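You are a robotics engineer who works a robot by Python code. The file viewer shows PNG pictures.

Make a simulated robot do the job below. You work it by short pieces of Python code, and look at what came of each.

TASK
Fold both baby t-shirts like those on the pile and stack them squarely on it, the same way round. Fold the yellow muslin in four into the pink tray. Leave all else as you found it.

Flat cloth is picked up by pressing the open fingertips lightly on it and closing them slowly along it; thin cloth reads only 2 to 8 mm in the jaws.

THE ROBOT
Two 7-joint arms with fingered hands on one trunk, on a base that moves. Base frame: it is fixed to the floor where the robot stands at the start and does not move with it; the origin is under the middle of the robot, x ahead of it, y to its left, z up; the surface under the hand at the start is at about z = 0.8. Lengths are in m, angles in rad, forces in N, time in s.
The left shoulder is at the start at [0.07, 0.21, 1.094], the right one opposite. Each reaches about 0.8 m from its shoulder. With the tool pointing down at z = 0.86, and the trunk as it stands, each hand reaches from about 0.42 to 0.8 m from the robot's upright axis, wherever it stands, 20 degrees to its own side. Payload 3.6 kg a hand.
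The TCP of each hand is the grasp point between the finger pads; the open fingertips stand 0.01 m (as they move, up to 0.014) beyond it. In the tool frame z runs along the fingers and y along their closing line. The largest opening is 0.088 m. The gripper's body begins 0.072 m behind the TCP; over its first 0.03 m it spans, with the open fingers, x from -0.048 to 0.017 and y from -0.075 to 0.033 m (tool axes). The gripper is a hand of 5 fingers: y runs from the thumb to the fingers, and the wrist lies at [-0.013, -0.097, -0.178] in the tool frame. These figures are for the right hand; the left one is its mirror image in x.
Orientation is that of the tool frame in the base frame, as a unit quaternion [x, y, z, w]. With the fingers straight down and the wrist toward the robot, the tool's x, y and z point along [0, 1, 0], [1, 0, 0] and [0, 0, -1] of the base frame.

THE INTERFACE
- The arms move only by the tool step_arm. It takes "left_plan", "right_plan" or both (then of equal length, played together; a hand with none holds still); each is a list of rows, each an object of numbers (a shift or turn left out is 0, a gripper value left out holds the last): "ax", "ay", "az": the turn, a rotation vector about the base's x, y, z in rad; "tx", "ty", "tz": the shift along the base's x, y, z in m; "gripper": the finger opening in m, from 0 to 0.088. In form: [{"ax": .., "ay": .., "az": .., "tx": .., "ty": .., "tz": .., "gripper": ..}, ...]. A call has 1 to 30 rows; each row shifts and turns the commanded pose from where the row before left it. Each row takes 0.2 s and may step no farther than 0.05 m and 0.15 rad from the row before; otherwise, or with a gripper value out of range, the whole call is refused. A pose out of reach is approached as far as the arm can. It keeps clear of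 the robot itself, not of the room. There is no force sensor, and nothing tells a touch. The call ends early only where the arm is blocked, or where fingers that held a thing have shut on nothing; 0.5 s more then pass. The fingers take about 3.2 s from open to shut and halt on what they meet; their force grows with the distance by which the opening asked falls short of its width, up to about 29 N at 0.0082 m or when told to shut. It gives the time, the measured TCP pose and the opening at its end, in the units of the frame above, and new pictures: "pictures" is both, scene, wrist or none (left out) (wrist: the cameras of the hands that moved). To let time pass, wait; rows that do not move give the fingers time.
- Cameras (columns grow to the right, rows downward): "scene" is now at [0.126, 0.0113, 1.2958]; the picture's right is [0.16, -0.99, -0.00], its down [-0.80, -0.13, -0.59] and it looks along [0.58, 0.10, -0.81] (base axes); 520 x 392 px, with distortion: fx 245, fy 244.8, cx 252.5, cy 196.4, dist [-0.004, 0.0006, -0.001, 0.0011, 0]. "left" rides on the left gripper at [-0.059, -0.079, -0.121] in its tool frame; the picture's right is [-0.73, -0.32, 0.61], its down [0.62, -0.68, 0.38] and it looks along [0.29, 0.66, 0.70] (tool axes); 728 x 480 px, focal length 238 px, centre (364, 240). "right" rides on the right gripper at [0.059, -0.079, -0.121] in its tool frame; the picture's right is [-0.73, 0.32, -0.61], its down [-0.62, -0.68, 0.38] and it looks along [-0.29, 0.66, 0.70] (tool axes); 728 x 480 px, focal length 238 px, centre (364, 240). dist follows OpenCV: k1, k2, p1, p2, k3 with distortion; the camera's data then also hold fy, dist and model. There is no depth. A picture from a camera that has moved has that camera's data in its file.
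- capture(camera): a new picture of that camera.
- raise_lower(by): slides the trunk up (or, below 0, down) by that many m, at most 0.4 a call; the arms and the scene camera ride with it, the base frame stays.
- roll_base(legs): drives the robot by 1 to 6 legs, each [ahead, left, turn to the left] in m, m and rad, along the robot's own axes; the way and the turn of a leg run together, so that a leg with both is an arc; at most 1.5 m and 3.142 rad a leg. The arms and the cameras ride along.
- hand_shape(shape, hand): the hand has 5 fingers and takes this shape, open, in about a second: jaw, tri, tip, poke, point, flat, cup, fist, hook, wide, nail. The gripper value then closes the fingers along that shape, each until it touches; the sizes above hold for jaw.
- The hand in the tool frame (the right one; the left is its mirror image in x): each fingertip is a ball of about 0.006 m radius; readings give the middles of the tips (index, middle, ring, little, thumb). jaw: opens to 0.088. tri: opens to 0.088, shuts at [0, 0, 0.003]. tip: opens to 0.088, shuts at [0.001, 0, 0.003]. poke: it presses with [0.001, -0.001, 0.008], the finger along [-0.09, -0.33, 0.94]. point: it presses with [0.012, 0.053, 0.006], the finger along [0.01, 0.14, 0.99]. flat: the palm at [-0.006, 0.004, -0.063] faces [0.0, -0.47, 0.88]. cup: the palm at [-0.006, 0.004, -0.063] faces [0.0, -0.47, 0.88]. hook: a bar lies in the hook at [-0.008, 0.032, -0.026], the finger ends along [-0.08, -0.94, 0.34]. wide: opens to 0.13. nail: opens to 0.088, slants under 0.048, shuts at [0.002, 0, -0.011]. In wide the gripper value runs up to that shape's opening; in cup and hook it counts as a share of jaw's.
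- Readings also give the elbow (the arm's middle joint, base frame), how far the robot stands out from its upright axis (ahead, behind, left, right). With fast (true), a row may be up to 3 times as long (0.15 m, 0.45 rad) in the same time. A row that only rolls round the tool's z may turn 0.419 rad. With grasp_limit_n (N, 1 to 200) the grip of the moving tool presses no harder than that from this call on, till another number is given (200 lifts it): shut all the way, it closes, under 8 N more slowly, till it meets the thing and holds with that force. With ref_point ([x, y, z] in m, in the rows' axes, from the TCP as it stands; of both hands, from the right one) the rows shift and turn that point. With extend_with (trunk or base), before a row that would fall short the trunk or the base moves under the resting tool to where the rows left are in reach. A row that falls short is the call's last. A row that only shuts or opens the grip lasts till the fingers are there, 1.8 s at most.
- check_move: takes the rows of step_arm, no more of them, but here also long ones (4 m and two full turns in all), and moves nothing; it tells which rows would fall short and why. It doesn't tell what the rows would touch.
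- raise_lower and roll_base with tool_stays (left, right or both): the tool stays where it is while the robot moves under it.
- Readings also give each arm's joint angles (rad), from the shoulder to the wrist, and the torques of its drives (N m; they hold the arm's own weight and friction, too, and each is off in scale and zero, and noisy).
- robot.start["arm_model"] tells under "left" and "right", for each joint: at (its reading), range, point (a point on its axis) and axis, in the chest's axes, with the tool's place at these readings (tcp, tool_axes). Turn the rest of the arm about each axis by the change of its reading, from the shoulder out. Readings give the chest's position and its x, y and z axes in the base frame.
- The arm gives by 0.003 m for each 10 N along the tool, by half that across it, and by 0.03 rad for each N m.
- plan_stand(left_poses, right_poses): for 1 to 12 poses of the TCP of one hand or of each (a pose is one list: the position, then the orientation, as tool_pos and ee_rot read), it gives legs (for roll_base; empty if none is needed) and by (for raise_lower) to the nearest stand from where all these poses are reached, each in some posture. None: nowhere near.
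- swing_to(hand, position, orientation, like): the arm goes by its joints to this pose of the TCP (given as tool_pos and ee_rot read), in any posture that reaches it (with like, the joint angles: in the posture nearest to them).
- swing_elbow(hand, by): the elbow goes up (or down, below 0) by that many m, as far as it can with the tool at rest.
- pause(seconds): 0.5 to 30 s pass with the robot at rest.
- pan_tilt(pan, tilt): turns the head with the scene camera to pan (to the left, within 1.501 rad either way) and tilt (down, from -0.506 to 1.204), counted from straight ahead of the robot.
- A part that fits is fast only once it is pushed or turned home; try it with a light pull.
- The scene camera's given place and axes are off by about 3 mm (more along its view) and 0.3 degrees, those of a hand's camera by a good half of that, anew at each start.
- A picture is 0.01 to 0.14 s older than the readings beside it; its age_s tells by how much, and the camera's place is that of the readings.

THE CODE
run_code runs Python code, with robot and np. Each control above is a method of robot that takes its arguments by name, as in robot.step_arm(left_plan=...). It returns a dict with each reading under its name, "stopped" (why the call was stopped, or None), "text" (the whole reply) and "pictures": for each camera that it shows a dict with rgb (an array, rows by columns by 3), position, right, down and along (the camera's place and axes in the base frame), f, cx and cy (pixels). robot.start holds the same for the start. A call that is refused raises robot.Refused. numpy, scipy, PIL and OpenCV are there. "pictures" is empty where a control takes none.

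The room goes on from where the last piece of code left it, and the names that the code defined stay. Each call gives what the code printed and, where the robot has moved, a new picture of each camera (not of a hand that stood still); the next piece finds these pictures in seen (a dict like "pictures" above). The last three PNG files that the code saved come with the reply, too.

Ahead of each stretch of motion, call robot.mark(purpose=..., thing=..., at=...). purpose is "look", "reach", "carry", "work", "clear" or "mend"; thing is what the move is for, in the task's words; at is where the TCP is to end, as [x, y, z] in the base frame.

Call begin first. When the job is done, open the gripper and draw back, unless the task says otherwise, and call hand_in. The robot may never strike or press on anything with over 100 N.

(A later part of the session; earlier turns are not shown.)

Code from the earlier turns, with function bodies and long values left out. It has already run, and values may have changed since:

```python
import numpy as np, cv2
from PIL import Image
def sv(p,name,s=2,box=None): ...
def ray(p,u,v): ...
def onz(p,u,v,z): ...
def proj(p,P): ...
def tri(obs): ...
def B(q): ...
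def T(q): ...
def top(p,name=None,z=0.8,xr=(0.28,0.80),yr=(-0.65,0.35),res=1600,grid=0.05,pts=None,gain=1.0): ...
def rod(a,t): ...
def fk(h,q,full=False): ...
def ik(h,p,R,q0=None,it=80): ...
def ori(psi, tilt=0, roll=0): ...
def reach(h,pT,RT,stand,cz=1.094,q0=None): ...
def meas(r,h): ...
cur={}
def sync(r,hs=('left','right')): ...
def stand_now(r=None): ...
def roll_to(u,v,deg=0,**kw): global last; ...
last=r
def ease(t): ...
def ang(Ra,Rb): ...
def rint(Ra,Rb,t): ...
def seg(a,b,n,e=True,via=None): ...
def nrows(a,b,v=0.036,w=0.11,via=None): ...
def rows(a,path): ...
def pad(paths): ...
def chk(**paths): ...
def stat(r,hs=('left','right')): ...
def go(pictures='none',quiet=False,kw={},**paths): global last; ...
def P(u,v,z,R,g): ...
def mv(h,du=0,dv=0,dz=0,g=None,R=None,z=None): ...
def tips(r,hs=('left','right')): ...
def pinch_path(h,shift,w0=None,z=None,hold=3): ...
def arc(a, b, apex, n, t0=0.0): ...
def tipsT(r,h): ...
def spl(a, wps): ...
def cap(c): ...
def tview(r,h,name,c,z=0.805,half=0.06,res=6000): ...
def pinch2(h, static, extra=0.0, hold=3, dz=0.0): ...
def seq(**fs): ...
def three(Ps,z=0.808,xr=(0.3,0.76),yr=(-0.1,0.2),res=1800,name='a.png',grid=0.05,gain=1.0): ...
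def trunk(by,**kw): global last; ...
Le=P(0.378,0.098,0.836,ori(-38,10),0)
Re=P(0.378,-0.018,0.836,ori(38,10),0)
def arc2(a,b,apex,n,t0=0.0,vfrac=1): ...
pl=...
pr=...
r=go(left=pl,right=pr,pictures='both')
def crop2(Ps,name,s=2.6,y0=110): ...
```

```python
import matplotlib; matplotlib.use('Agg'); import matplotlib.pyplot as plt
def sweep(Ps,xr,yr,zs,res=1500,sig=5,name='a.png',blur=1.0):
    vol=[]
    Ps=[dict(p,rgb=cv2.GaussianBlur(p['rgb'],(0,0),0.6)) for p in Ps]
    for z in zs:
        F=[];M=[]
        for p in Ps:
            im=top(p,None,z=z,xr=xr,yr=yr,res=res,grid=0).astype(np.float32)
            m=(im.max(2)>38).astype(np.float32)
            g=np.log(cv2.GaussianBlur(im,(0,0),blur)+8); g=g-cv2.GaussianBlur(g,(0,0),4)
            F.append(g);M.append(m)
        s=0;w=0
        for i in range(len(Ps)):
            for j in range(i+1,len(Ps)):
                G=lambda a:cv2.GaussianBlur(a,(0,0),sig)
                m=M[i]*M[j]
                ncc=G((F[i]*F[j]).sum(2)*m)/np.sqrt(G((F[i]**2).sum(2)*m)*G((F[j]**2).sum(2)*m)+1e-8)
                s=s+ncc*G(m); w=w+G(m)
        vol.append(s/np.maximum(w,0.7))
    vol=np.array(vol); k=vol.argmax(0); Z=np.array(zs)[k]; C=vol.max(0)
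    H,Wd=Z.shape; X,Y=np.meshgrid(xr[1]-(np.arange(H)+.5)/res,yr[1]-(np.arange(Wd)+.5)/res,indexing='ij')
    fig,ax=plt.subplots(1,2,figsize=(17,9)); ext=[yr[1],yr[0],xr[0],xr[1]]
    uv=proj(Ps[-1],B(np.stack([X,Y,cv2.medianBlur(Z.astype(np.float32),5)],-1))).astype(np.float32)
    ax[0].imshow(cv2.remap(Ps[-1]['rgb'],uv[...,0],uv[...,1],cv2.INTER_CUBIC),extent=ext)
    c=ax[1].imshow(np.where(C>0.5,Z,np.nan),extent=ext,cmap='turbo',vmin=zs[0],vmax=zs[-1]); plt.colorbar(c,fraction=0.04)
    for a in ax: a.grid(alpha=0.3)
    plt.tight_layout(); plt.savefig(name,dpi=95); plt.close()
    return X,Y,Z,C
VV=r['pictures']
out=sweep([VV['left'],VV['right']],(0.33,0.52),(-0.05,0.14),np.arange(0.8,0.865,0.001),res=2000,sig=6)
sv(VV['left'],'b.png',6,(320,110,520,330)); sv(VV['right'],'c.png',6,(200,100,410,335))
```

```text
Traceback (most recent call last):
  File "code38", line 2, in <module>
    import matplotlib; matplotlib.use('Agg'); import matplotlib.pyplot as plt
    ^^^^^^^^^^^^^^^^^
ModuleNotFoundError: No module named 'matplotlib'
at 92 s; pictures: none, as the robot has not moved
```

```python
def gridon(im,xr,yr,res,grid):
    H,W=im.shape[:2]; ov=im.copy()
    gx=np.arange(np.ceil(xr[0]/grid-1e-6)*grid,xr[1],grid); gy=np.arange(np.ceil(yr[0]/grid-1e-6)*grid,yr[1],grid)
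    for x in gx: r_=int((xr[1]-x)*res); cv2.line(ov,(0,r_),(W,r_),(255,255,255),1)
    for y in gy: c=int((yr[1]-y)*res); cv2.line(ov,(c,0),(c,H),(255,255,255),1)
    im=cv2.addWeighted(ov,0.3,im,0.7,0)
    for x in gx: cv2.putText(im,'%.2f'%x,(2,int((xr[1]-x)*res)-2),0,0.45,(255,255,0),1,cv2.LINE_AA)
    for y in gy: cv2.putText(im,'%.2f'%y,(int((yr[1]-y)*res)+2,12),0,0.45,(255,255,0),1,cv2.LINE_AA)
    return im
def sweep(Ps,xr,yr,zs,res=1500,sig=5,name='a.png',blur=1.0,up=2,grid=0.02,thr=0.5):
    vol=[]
    Q=[dict(p,rgb=cv2.GaussianBlur(p['rgb'],(0,0),0.6)) for p in Ps]
    G=lambda a:cv2.GaussianBlur(a,(0,0),sig)
    for z in zs:
        F=[];M=[]
        for p in Q:
            im=top(p,None,z=z,xr=xr,yr=yr,res=res,grid=0).astype(np.float32)
            m=cv2.erode((im.max(2)>38).astype(np.float32),np.ones((5,5)))
            g=np.log(cv2.GaussianBlur(im,(0,0),blur)+8); g=g-cv2.GaussianBlur(g,(0,0),4)
            F.append(g);M.append(m)
        s=0;w=0
        for i in range(len(Ps)):
            for j in range(i+1,len(Ps)):
                m=M[i]*M[j]
                ncc=G((F[i]*F[j]).sum(2)*m)/np.sqrt(G((F[i]**2).sum(2)*m)*G((F[j]**2).sum(2)*m)+1e-8)
                s=s+ncc*G(m); w=w+G(m)
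        vol.append(s/np.maximum(w,0.7))
    vol=np.array(vol); k=vol.argmax(0); Z=np.array(zs)[k]; C=vol.max(0)
    H,Wd=Z.shape; X,Y=np.meshgrid(xr[1]-(np.arange(H)+.5)/res,yr[1]-(np.arange(Wd)+.5)/res,indexing='ij')
    uv=proj(Ps[-1],B(np.stack([X,Y,cv2.medianBlur(Z.astype(np.float32),5)],-1))).astype(np.float32)
    a=cv2.resize(cv2.remap(Ps[-1]['rgb'],uv[...,0],uv[...,1],cv2.INTER_CUBIC),None,fx=up,fy=up)
    c=cv2.applyColorMap(((Z-zs[0])/(zs[-1]-zs[0])*255).astype(np.uint8),cv2.COLORMAP_TURBO)[...,::-1].copy(); c[C<thr]=0
    c=cv2.resize(c,None,fx=up,fy=up,interpolation=cv2.INTER_NEAREST)
    st_=int(grid*res/2)
    for i in range(st_//2,H,st_):
        for j in range(st_//2,Wd,st_):
            if C[i,j]>thr: cv2.putText(c,'%d'%round((Z[i,j]-0.8)*1000),(int(j*up)-8,int(i*up)+4),0,0.4,(0,0,0),1,cv2.LINE_AA)
    Image.fromarray(np.hstack([gridon(a,xr,yr,res*up,grid),gridon(c,xr,yr,res*up,grid)])).save(name)
    return X,Y,Z,C
VV=r['pictures']
out=sweep([VV['left'],VV['right']],(0.33,0.52),(-0.05,0.14),np.arange(0.8,0.865,0.001),res=2000,sig=6)
sv(VV['left'],'b.png',6,(320,110,520,330)); sv(VV['right'],'c.png',6,(200,100,410,335))
```

```text
at 92 s; pictures: a.png, b.png, c.png
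```

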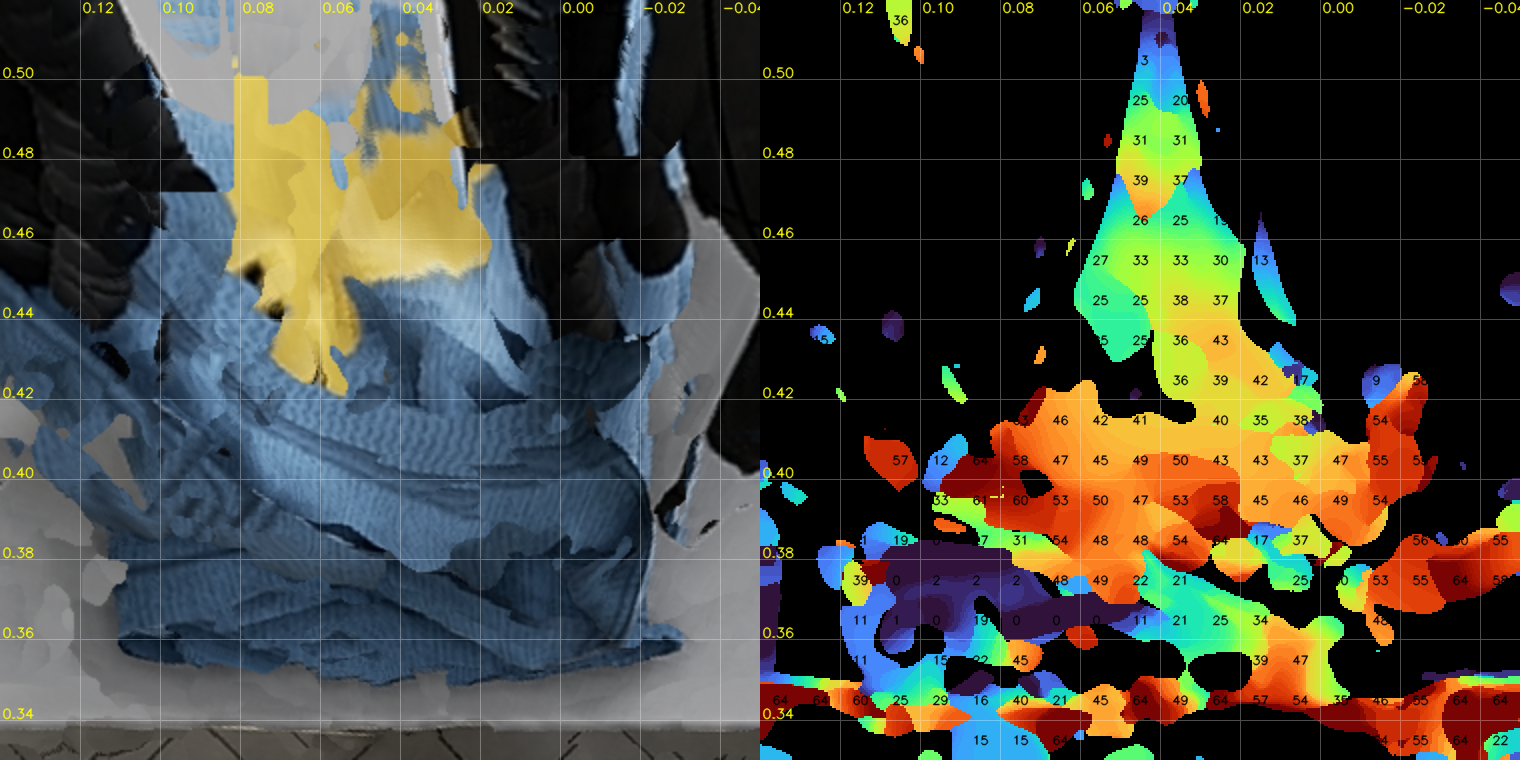

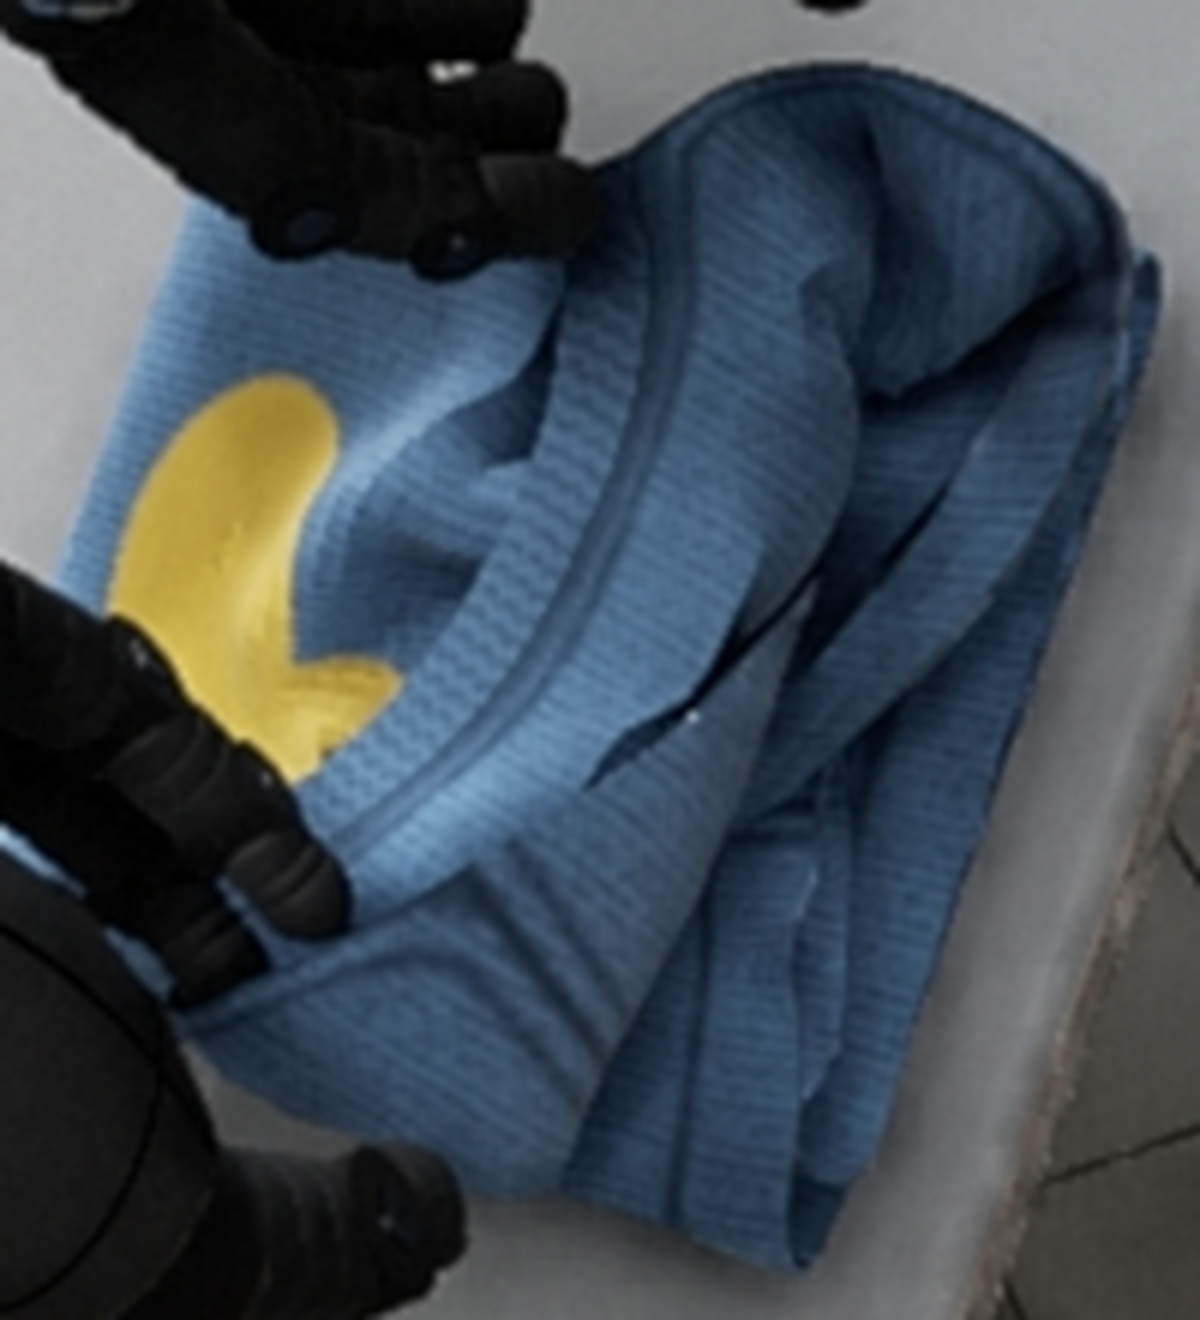

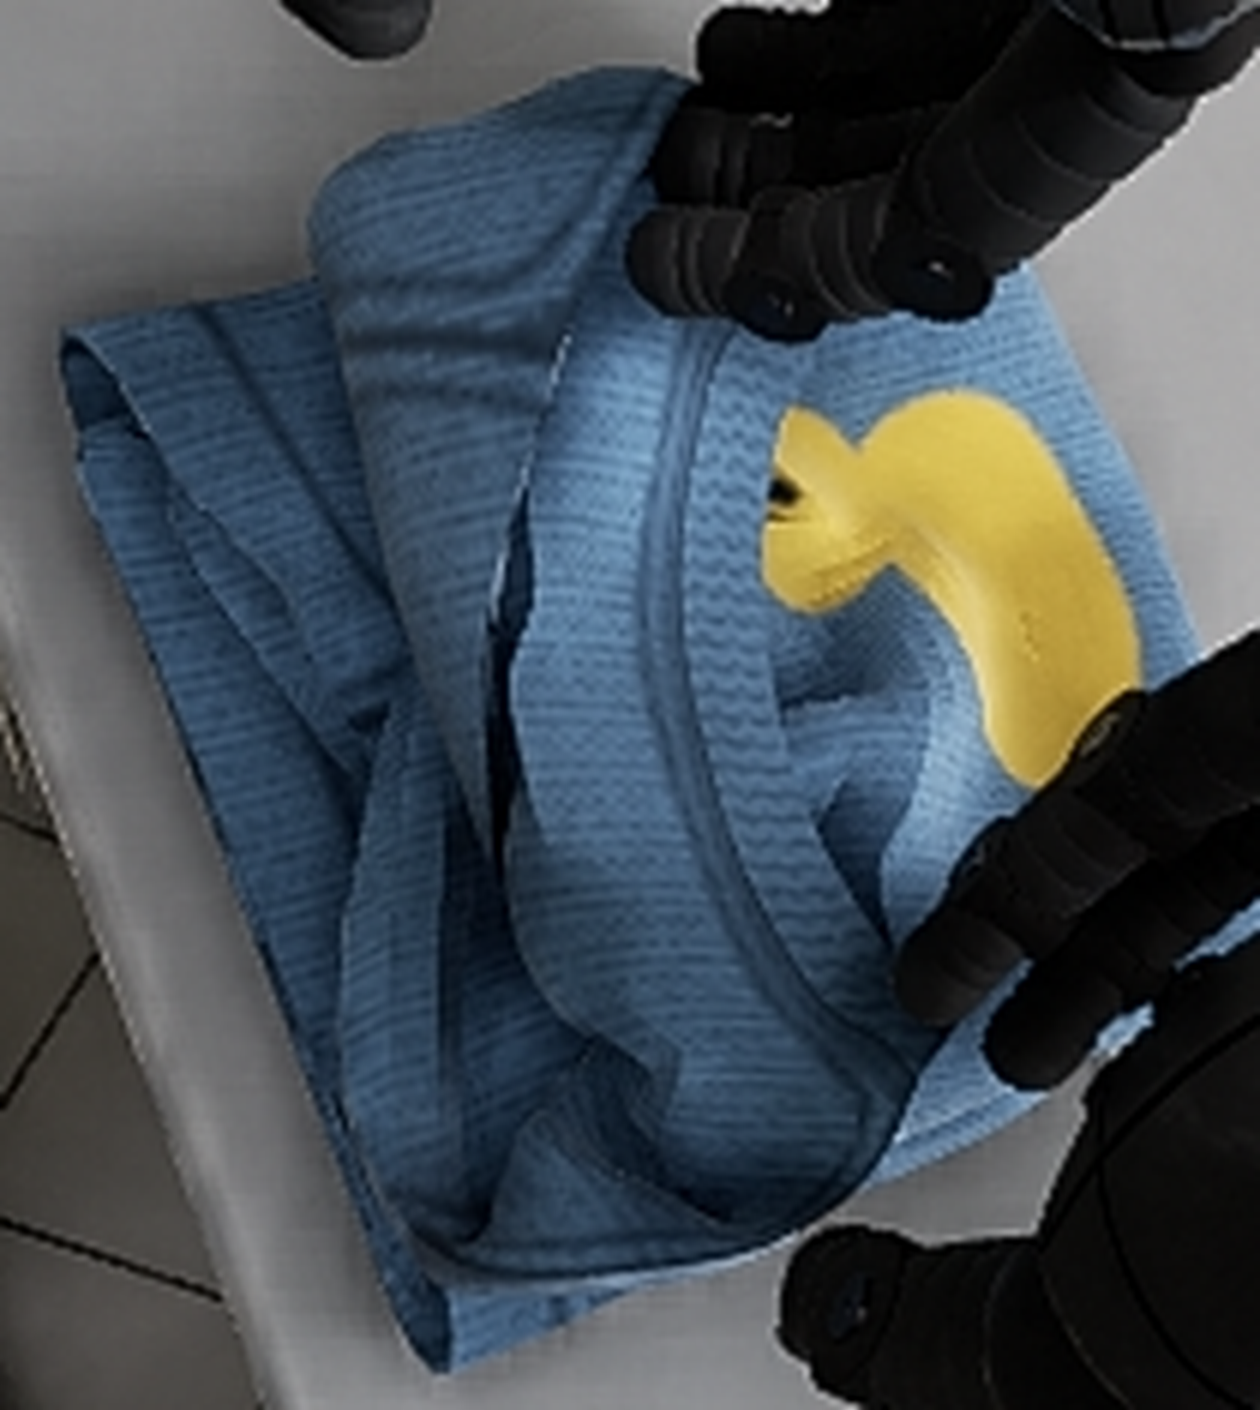

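```python
def triT(obs):
    X,e=tri(obs); return T(X).round(4),np.abs(e).max().round(1)
Lc,Rc=VV['left'],VV['right']
def lr(a,b): return triT([(Lc,320+a[0]/6,110+a[1]/6),(Rc,200+b[0]/6,100+b[1]/6)])
print('left corner',lr((185,1020),(690,85)))
print('left seam top',lr((480,860),(550,400)))
print('right collar seam',lr((680,120),(900,1120)))
print('right wall near',lr((1115,230),(420,1260)))
print('right wall top',lr((850,65),(740,1245)))
print('left roll',lr((560,1190),(310,220)))
print('duck head at collar',lr((400,685),(765,570)))
print('collar mid',lr((530,460),(815,820)))
print(tipsT(last,'left'),tipsT(last,'right'))
```

```text
left corner (array([0.42  , 0.1022, 0.867 ]), np.float64(0.4))
left seam top (array([0.3972, 0.0733, 0.8537]), np.float64(0.7))
right collar seam (array([ 0.4068, -0.018 ,  0.8527]), np.float64(0.7))
right wall near (array([ 0.3562, -0.011 ,  0.8467]), np.float64(2.7))
right wall top (array([ 0.3848, -0.0219,  0.8573]), np.float64(3.2))
left roll (array([0.3829, 0.1073, 0.8341]), np.float64(1.1))
duck head at collar (array([0.4256, 0.0542, 0.8347]), np.float64(0.4))
collar mid (array([0.4195, 0.0199, 0.8339]), np.float64(0.2))
[[0.4133 0.0848 0.8623]
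 [0.421  0.0969 0.8616]
 [0.4293 0.108  0.865 ]
 [0.4397 0.1171 0.8745]
 [0.3849 0.1089 0.8732]] [[ 0.4145 -0.0016  0.86  ]
 [ 0.4227 -0.0134  0.8619]
 [ 0.4309 -0.0252  0.8628]
 [ 0.4423 -0.0332  0.8739]
 [ 0.3871 -0.0269  0.872 ]]
at 92 s; pictures: none, as the robot has not moved
```

```python
def at_tip(h,tip,R,w,which='fingers'):
    # TCP pose that puts the mid of index+middle tips (or the thumb tip) at 'tip'
    sx=1 if h=='right' else -1
    off=np.array([-0.002*sx,w/2+0.006,0.003]) if which=='fingers' else np.array([0,-w/2-0.0065,0.002])
    return (np.array(tip,float)-R@off,R,w)
robot.mark(purpose='mend',thing='blue t-shirt, turned-back collar',at=B([0.44,0.1,0.87]).tolist())
La=at_tip('left',[0.466,0.090,0.858],ori(-24,-25),0.045); Ra=at_tip('right',[0.462,-0.008,0.858],ori(24,-25),0.045)
pl=seg(cur['left'],La,6,via=cur['left'][0]+[0.025,0,0.012]); pr=seg(cur['right'],Ra,6,via=cur['right'][0]+[0.025,0,0.012])
chk(left=pl,right=pr)
r=go(left=pl,right=pr,pictures='both'); VV=r['pictures']
sv(VV['left'],'b.png',6,(340,100,560,340)); sv(VV['right'],'c.png',6,(170,100,390,340))
three([r['pictures'][c] for c in('scene','left','right')],z=0.835,xr=(0.3,0.6),yr=(-0.07,0.15),res=2500,grid=0.02)
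```

```text
every row is in reach
left fingertips at the last pose, as now bent (base frame): [[0.418, 0.2, 0.863], [0.42, 0.214, 0.863], [0.424, 0.228, 0.866], [0.431, 0.24, 0.875], [0.384, 0.211, 0.88]]
right fingertips at the last pose, as now bent (base frame): [[0.438, 0.11, 0.862], [0.447, 0.099, 0.862], [0.456, 0.089, 0.864], [0.47, 0.082, 0.873], [0.414, 0.084, 0.88]]
left p [0.4426 0.0986 0.8741] err mm [-0.1  0.5  1.3] ang 0.005 w 0.0444 tq [11.13, -1.13, 5.85, 0.79, -0.06, 0.06, 0.14]
right p [ 0.44   -0.0163  0.8734] err mm [ 1.3 -0.1  0.6] ang 0.010 w 0.0444 tq [14.02, -2.12, 7.48, 0.62, -0.04, 0.2, 0.13]
at 93 s; pictures: scene, right, left, b.png, c.png, a.png
```

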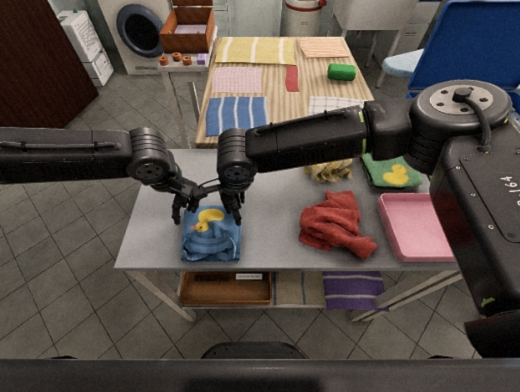

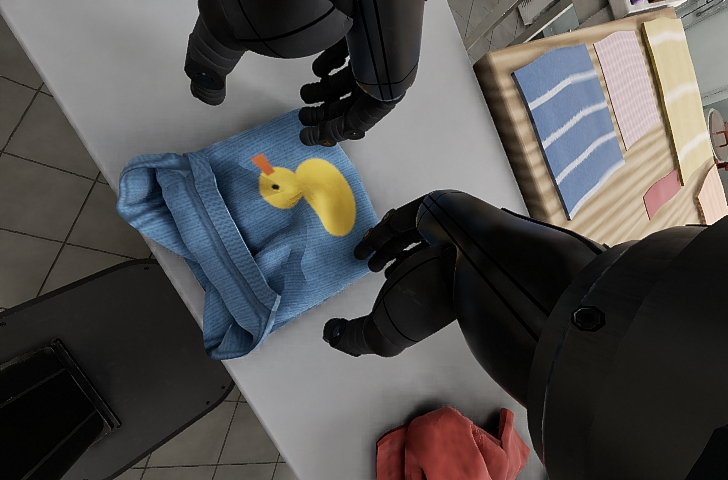

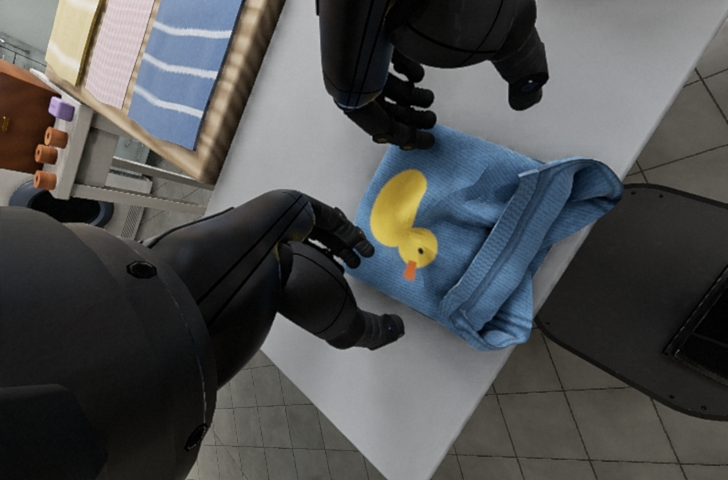

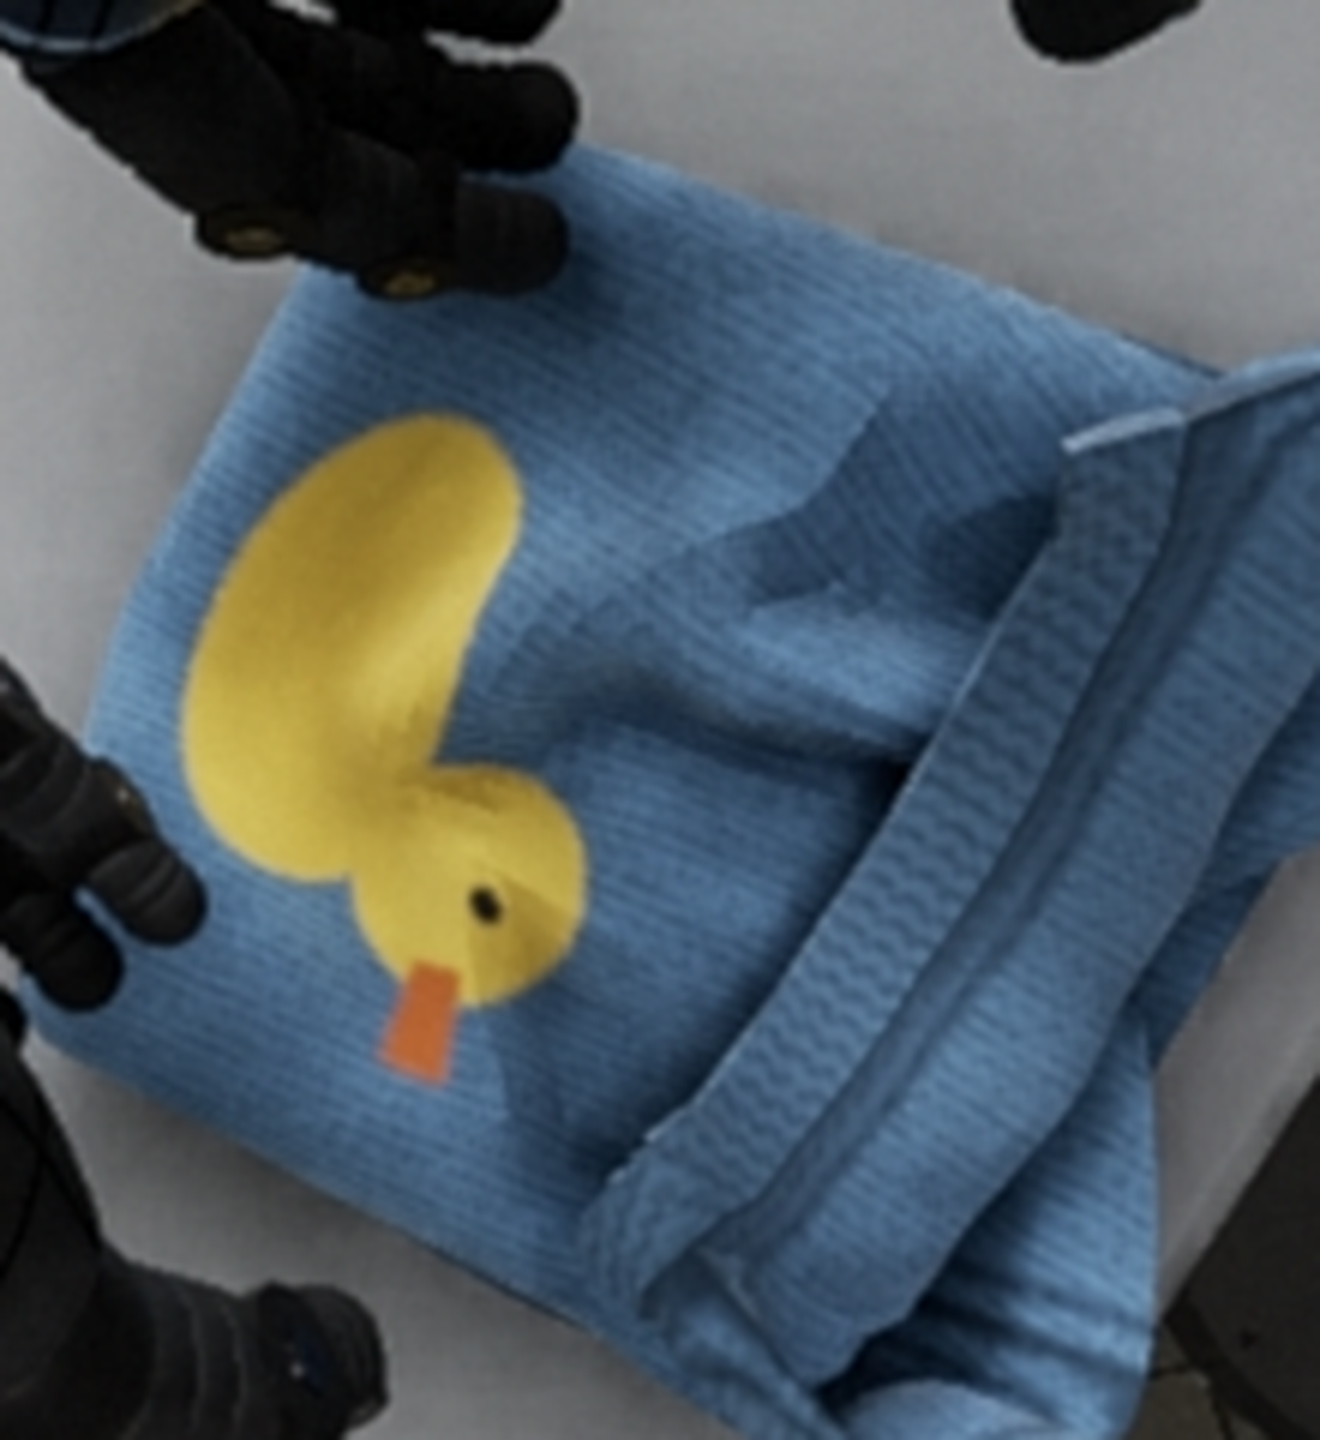

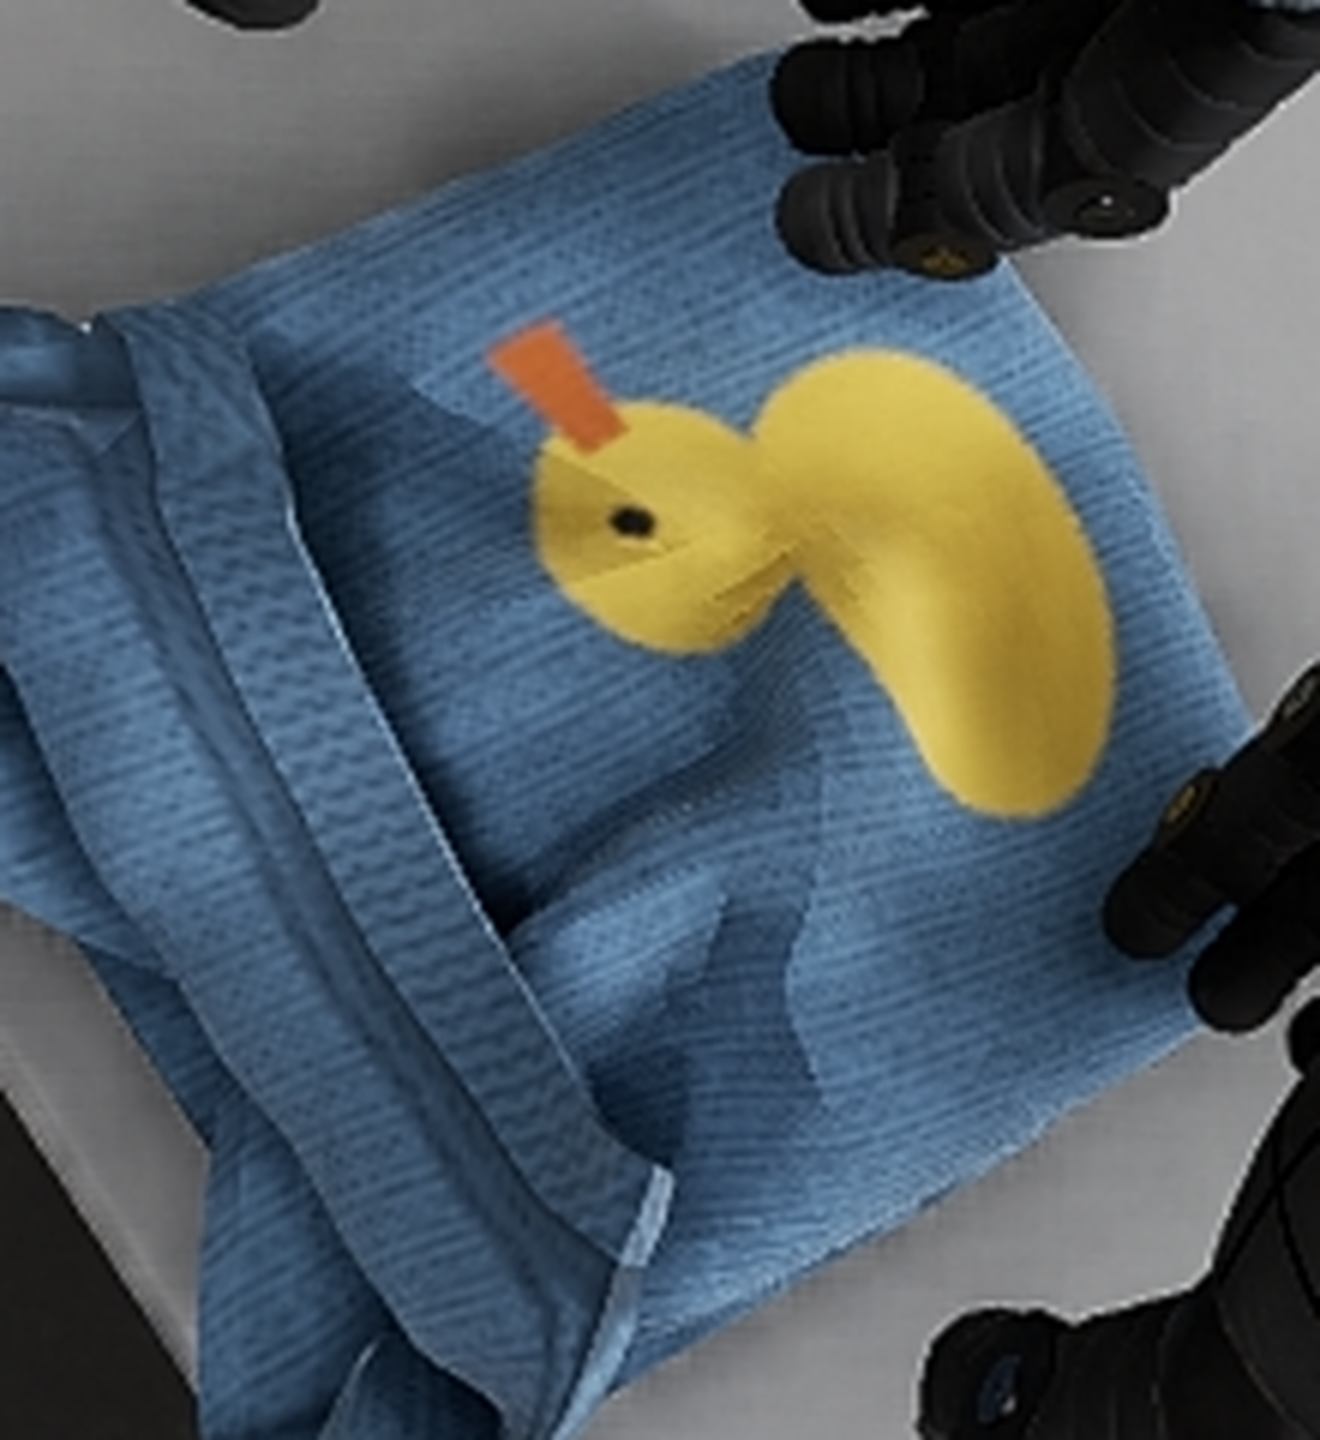

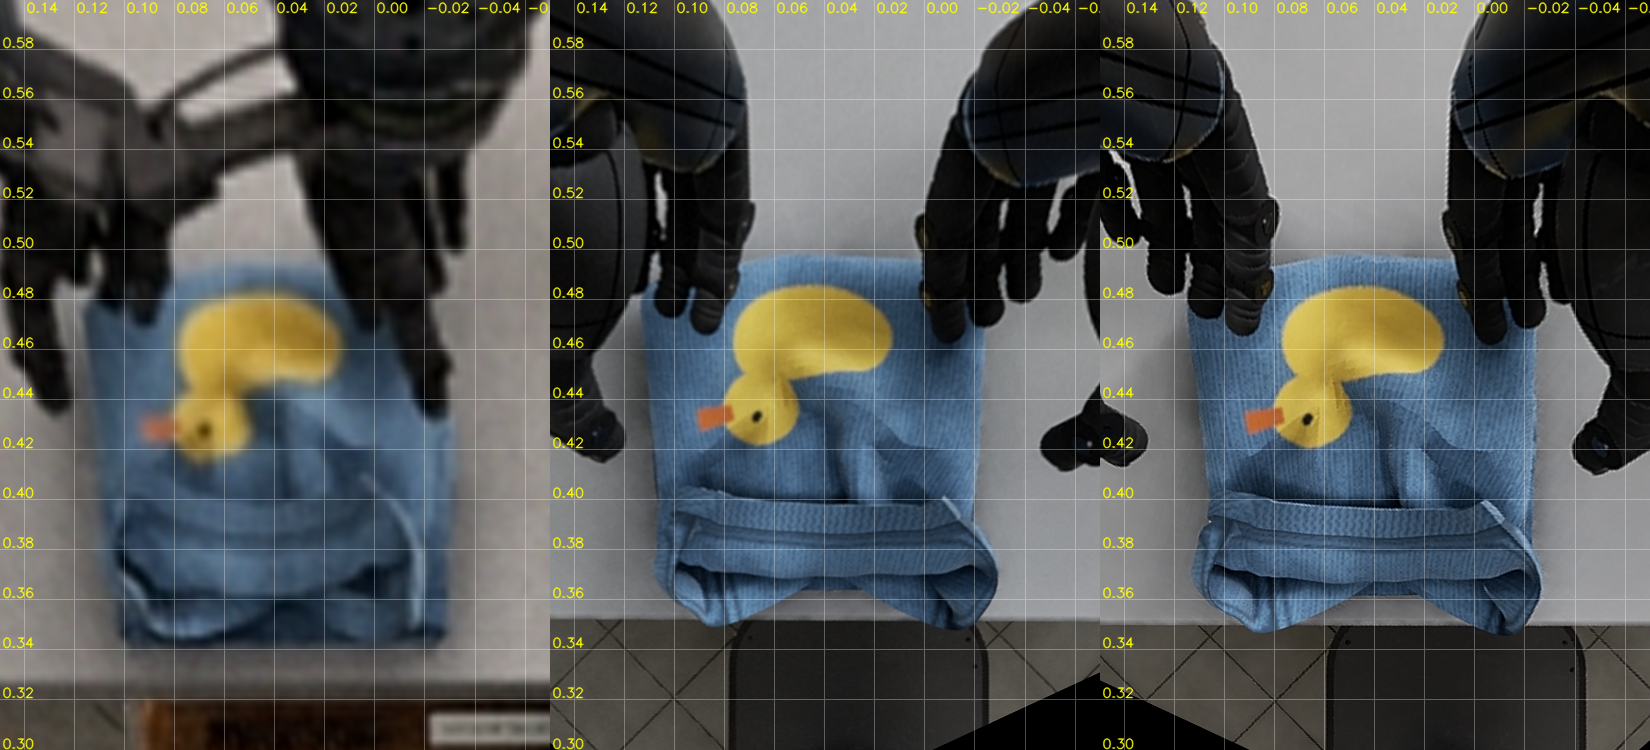

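```python
out=sweep([VV['left'],VV['right']],(0.33,0.52),(-0.05,0.14),np.arange(0.8,0.865,0.001),res=2000,sig=6)
```

```text
at 93 s; pictures: a.png
```

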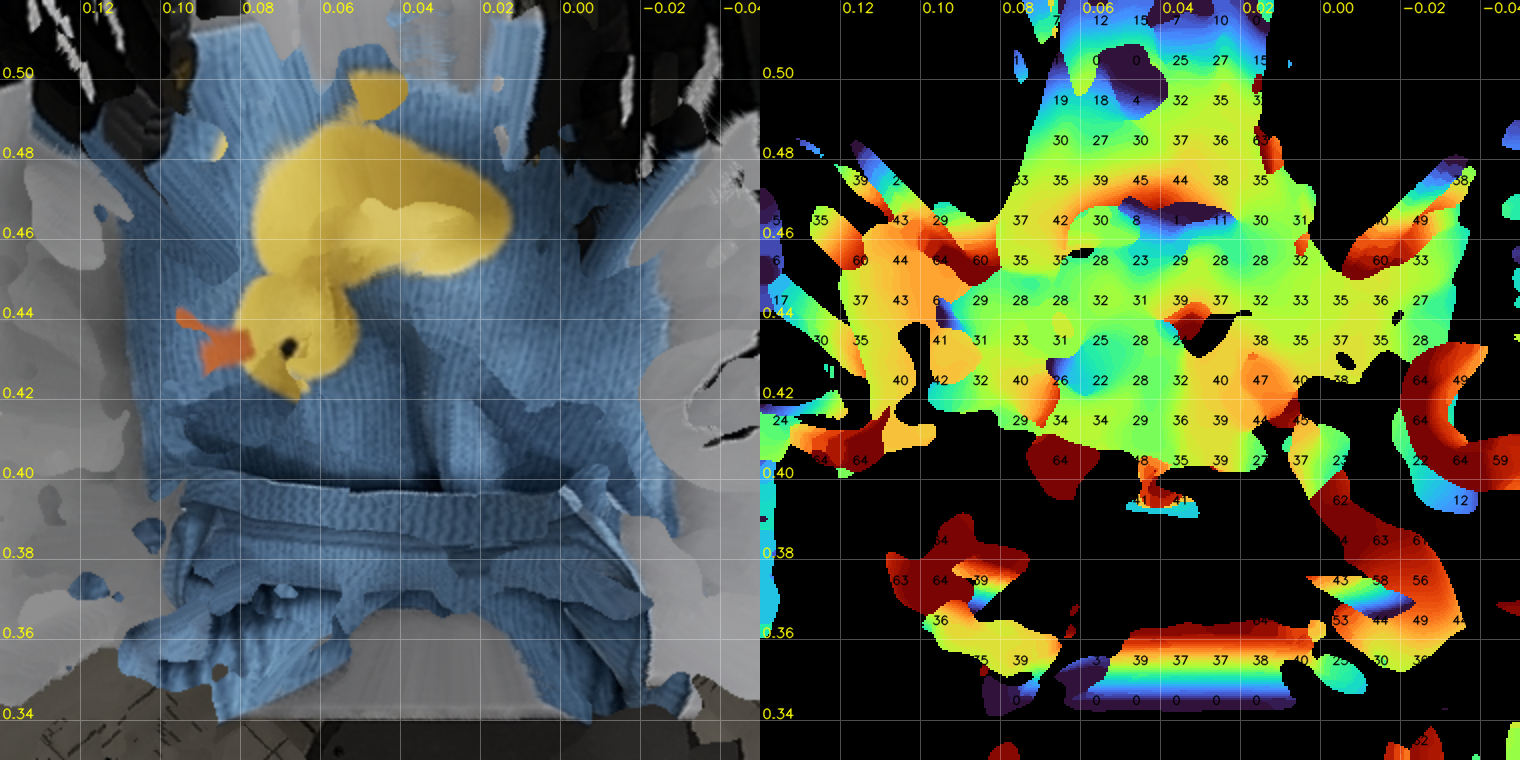

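```python
def stroke(h,v,sg,pts):
    return spl(cur[h],[(at_tip(h,[u,v,z],ori(sg*ps,tl),0.045),n) for u,z,ps,tl,n in pts])
pts=[(0.432,0.843,30,-25,3),(0.400,0.843,33,-25,3),(0.372,0.838,36,-25,3),(0.345,0.831,40,-25,3),(0.340,0.86,40,-25,3)]
pl=stroke('left',0.089,-1,pts); pr=stroke('right',-0.005,1,pts)
chk(left=pl,right=pr)
```

```text
every row is in reach
left fingertips at the last pose, as now bent (base frame): [[0.303, 0.167, 0.861], [0.309, 0.179, 0.861], [0.316, 0.191, 0.864], [0.328, 0.2, 0.873], [0.258, 0.193, 0.886]]
right fingertips at the last pose, as now bent (base frame): [[0.325, 0.086, 0.859], [0.336, 0.077, 0.861], [0.348, 0.071, 0.862], [0.361, 0.068, 0.872], [0.299, 0.041, 0.886]]
at 93 s; pictures: scene
```

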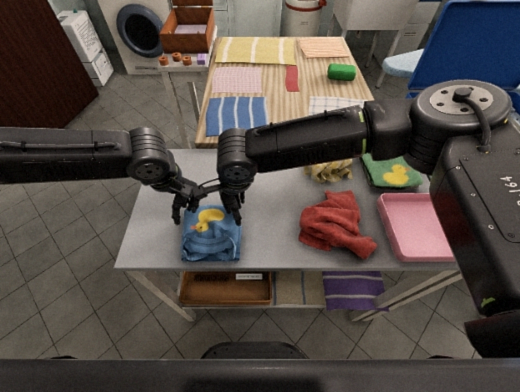

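```python
robot.mark(purpose='mend',thing='blue t-shirt, stroke the collar flat',at=B(pl[-1][0]).tolist())
r=go(left=pl,right=pr,pictures='both'); VV=r['pictures']
crop2([(VV,'left'),(VV,'right')],'b.png')
three([r['pictures'][c] for c in('scene','left','right')],z=0.825,xr=(0.3,0.6),yr=(-0.07,0.15),res=2500,grid=0.02)
```

```text
left p [0.3194 0.1037 0.8757] err mm [-0.5  0.5  0.9] ang 0.006 w 0.0444 tq [9.19, -0.45, 4.49, 1.48, -0.08, 0.0, 0.0]
right p [ 0.3211 -0.0191  0.8755] err mm [1.2 0.1 0.7] ang 0.008 w 0.0447 tq [12.89, -0.32, 6.71, 1.14, -0.07, 0.09, 0.0]
at 97 s; pictures: scene, right, left, b.png, a.png
```

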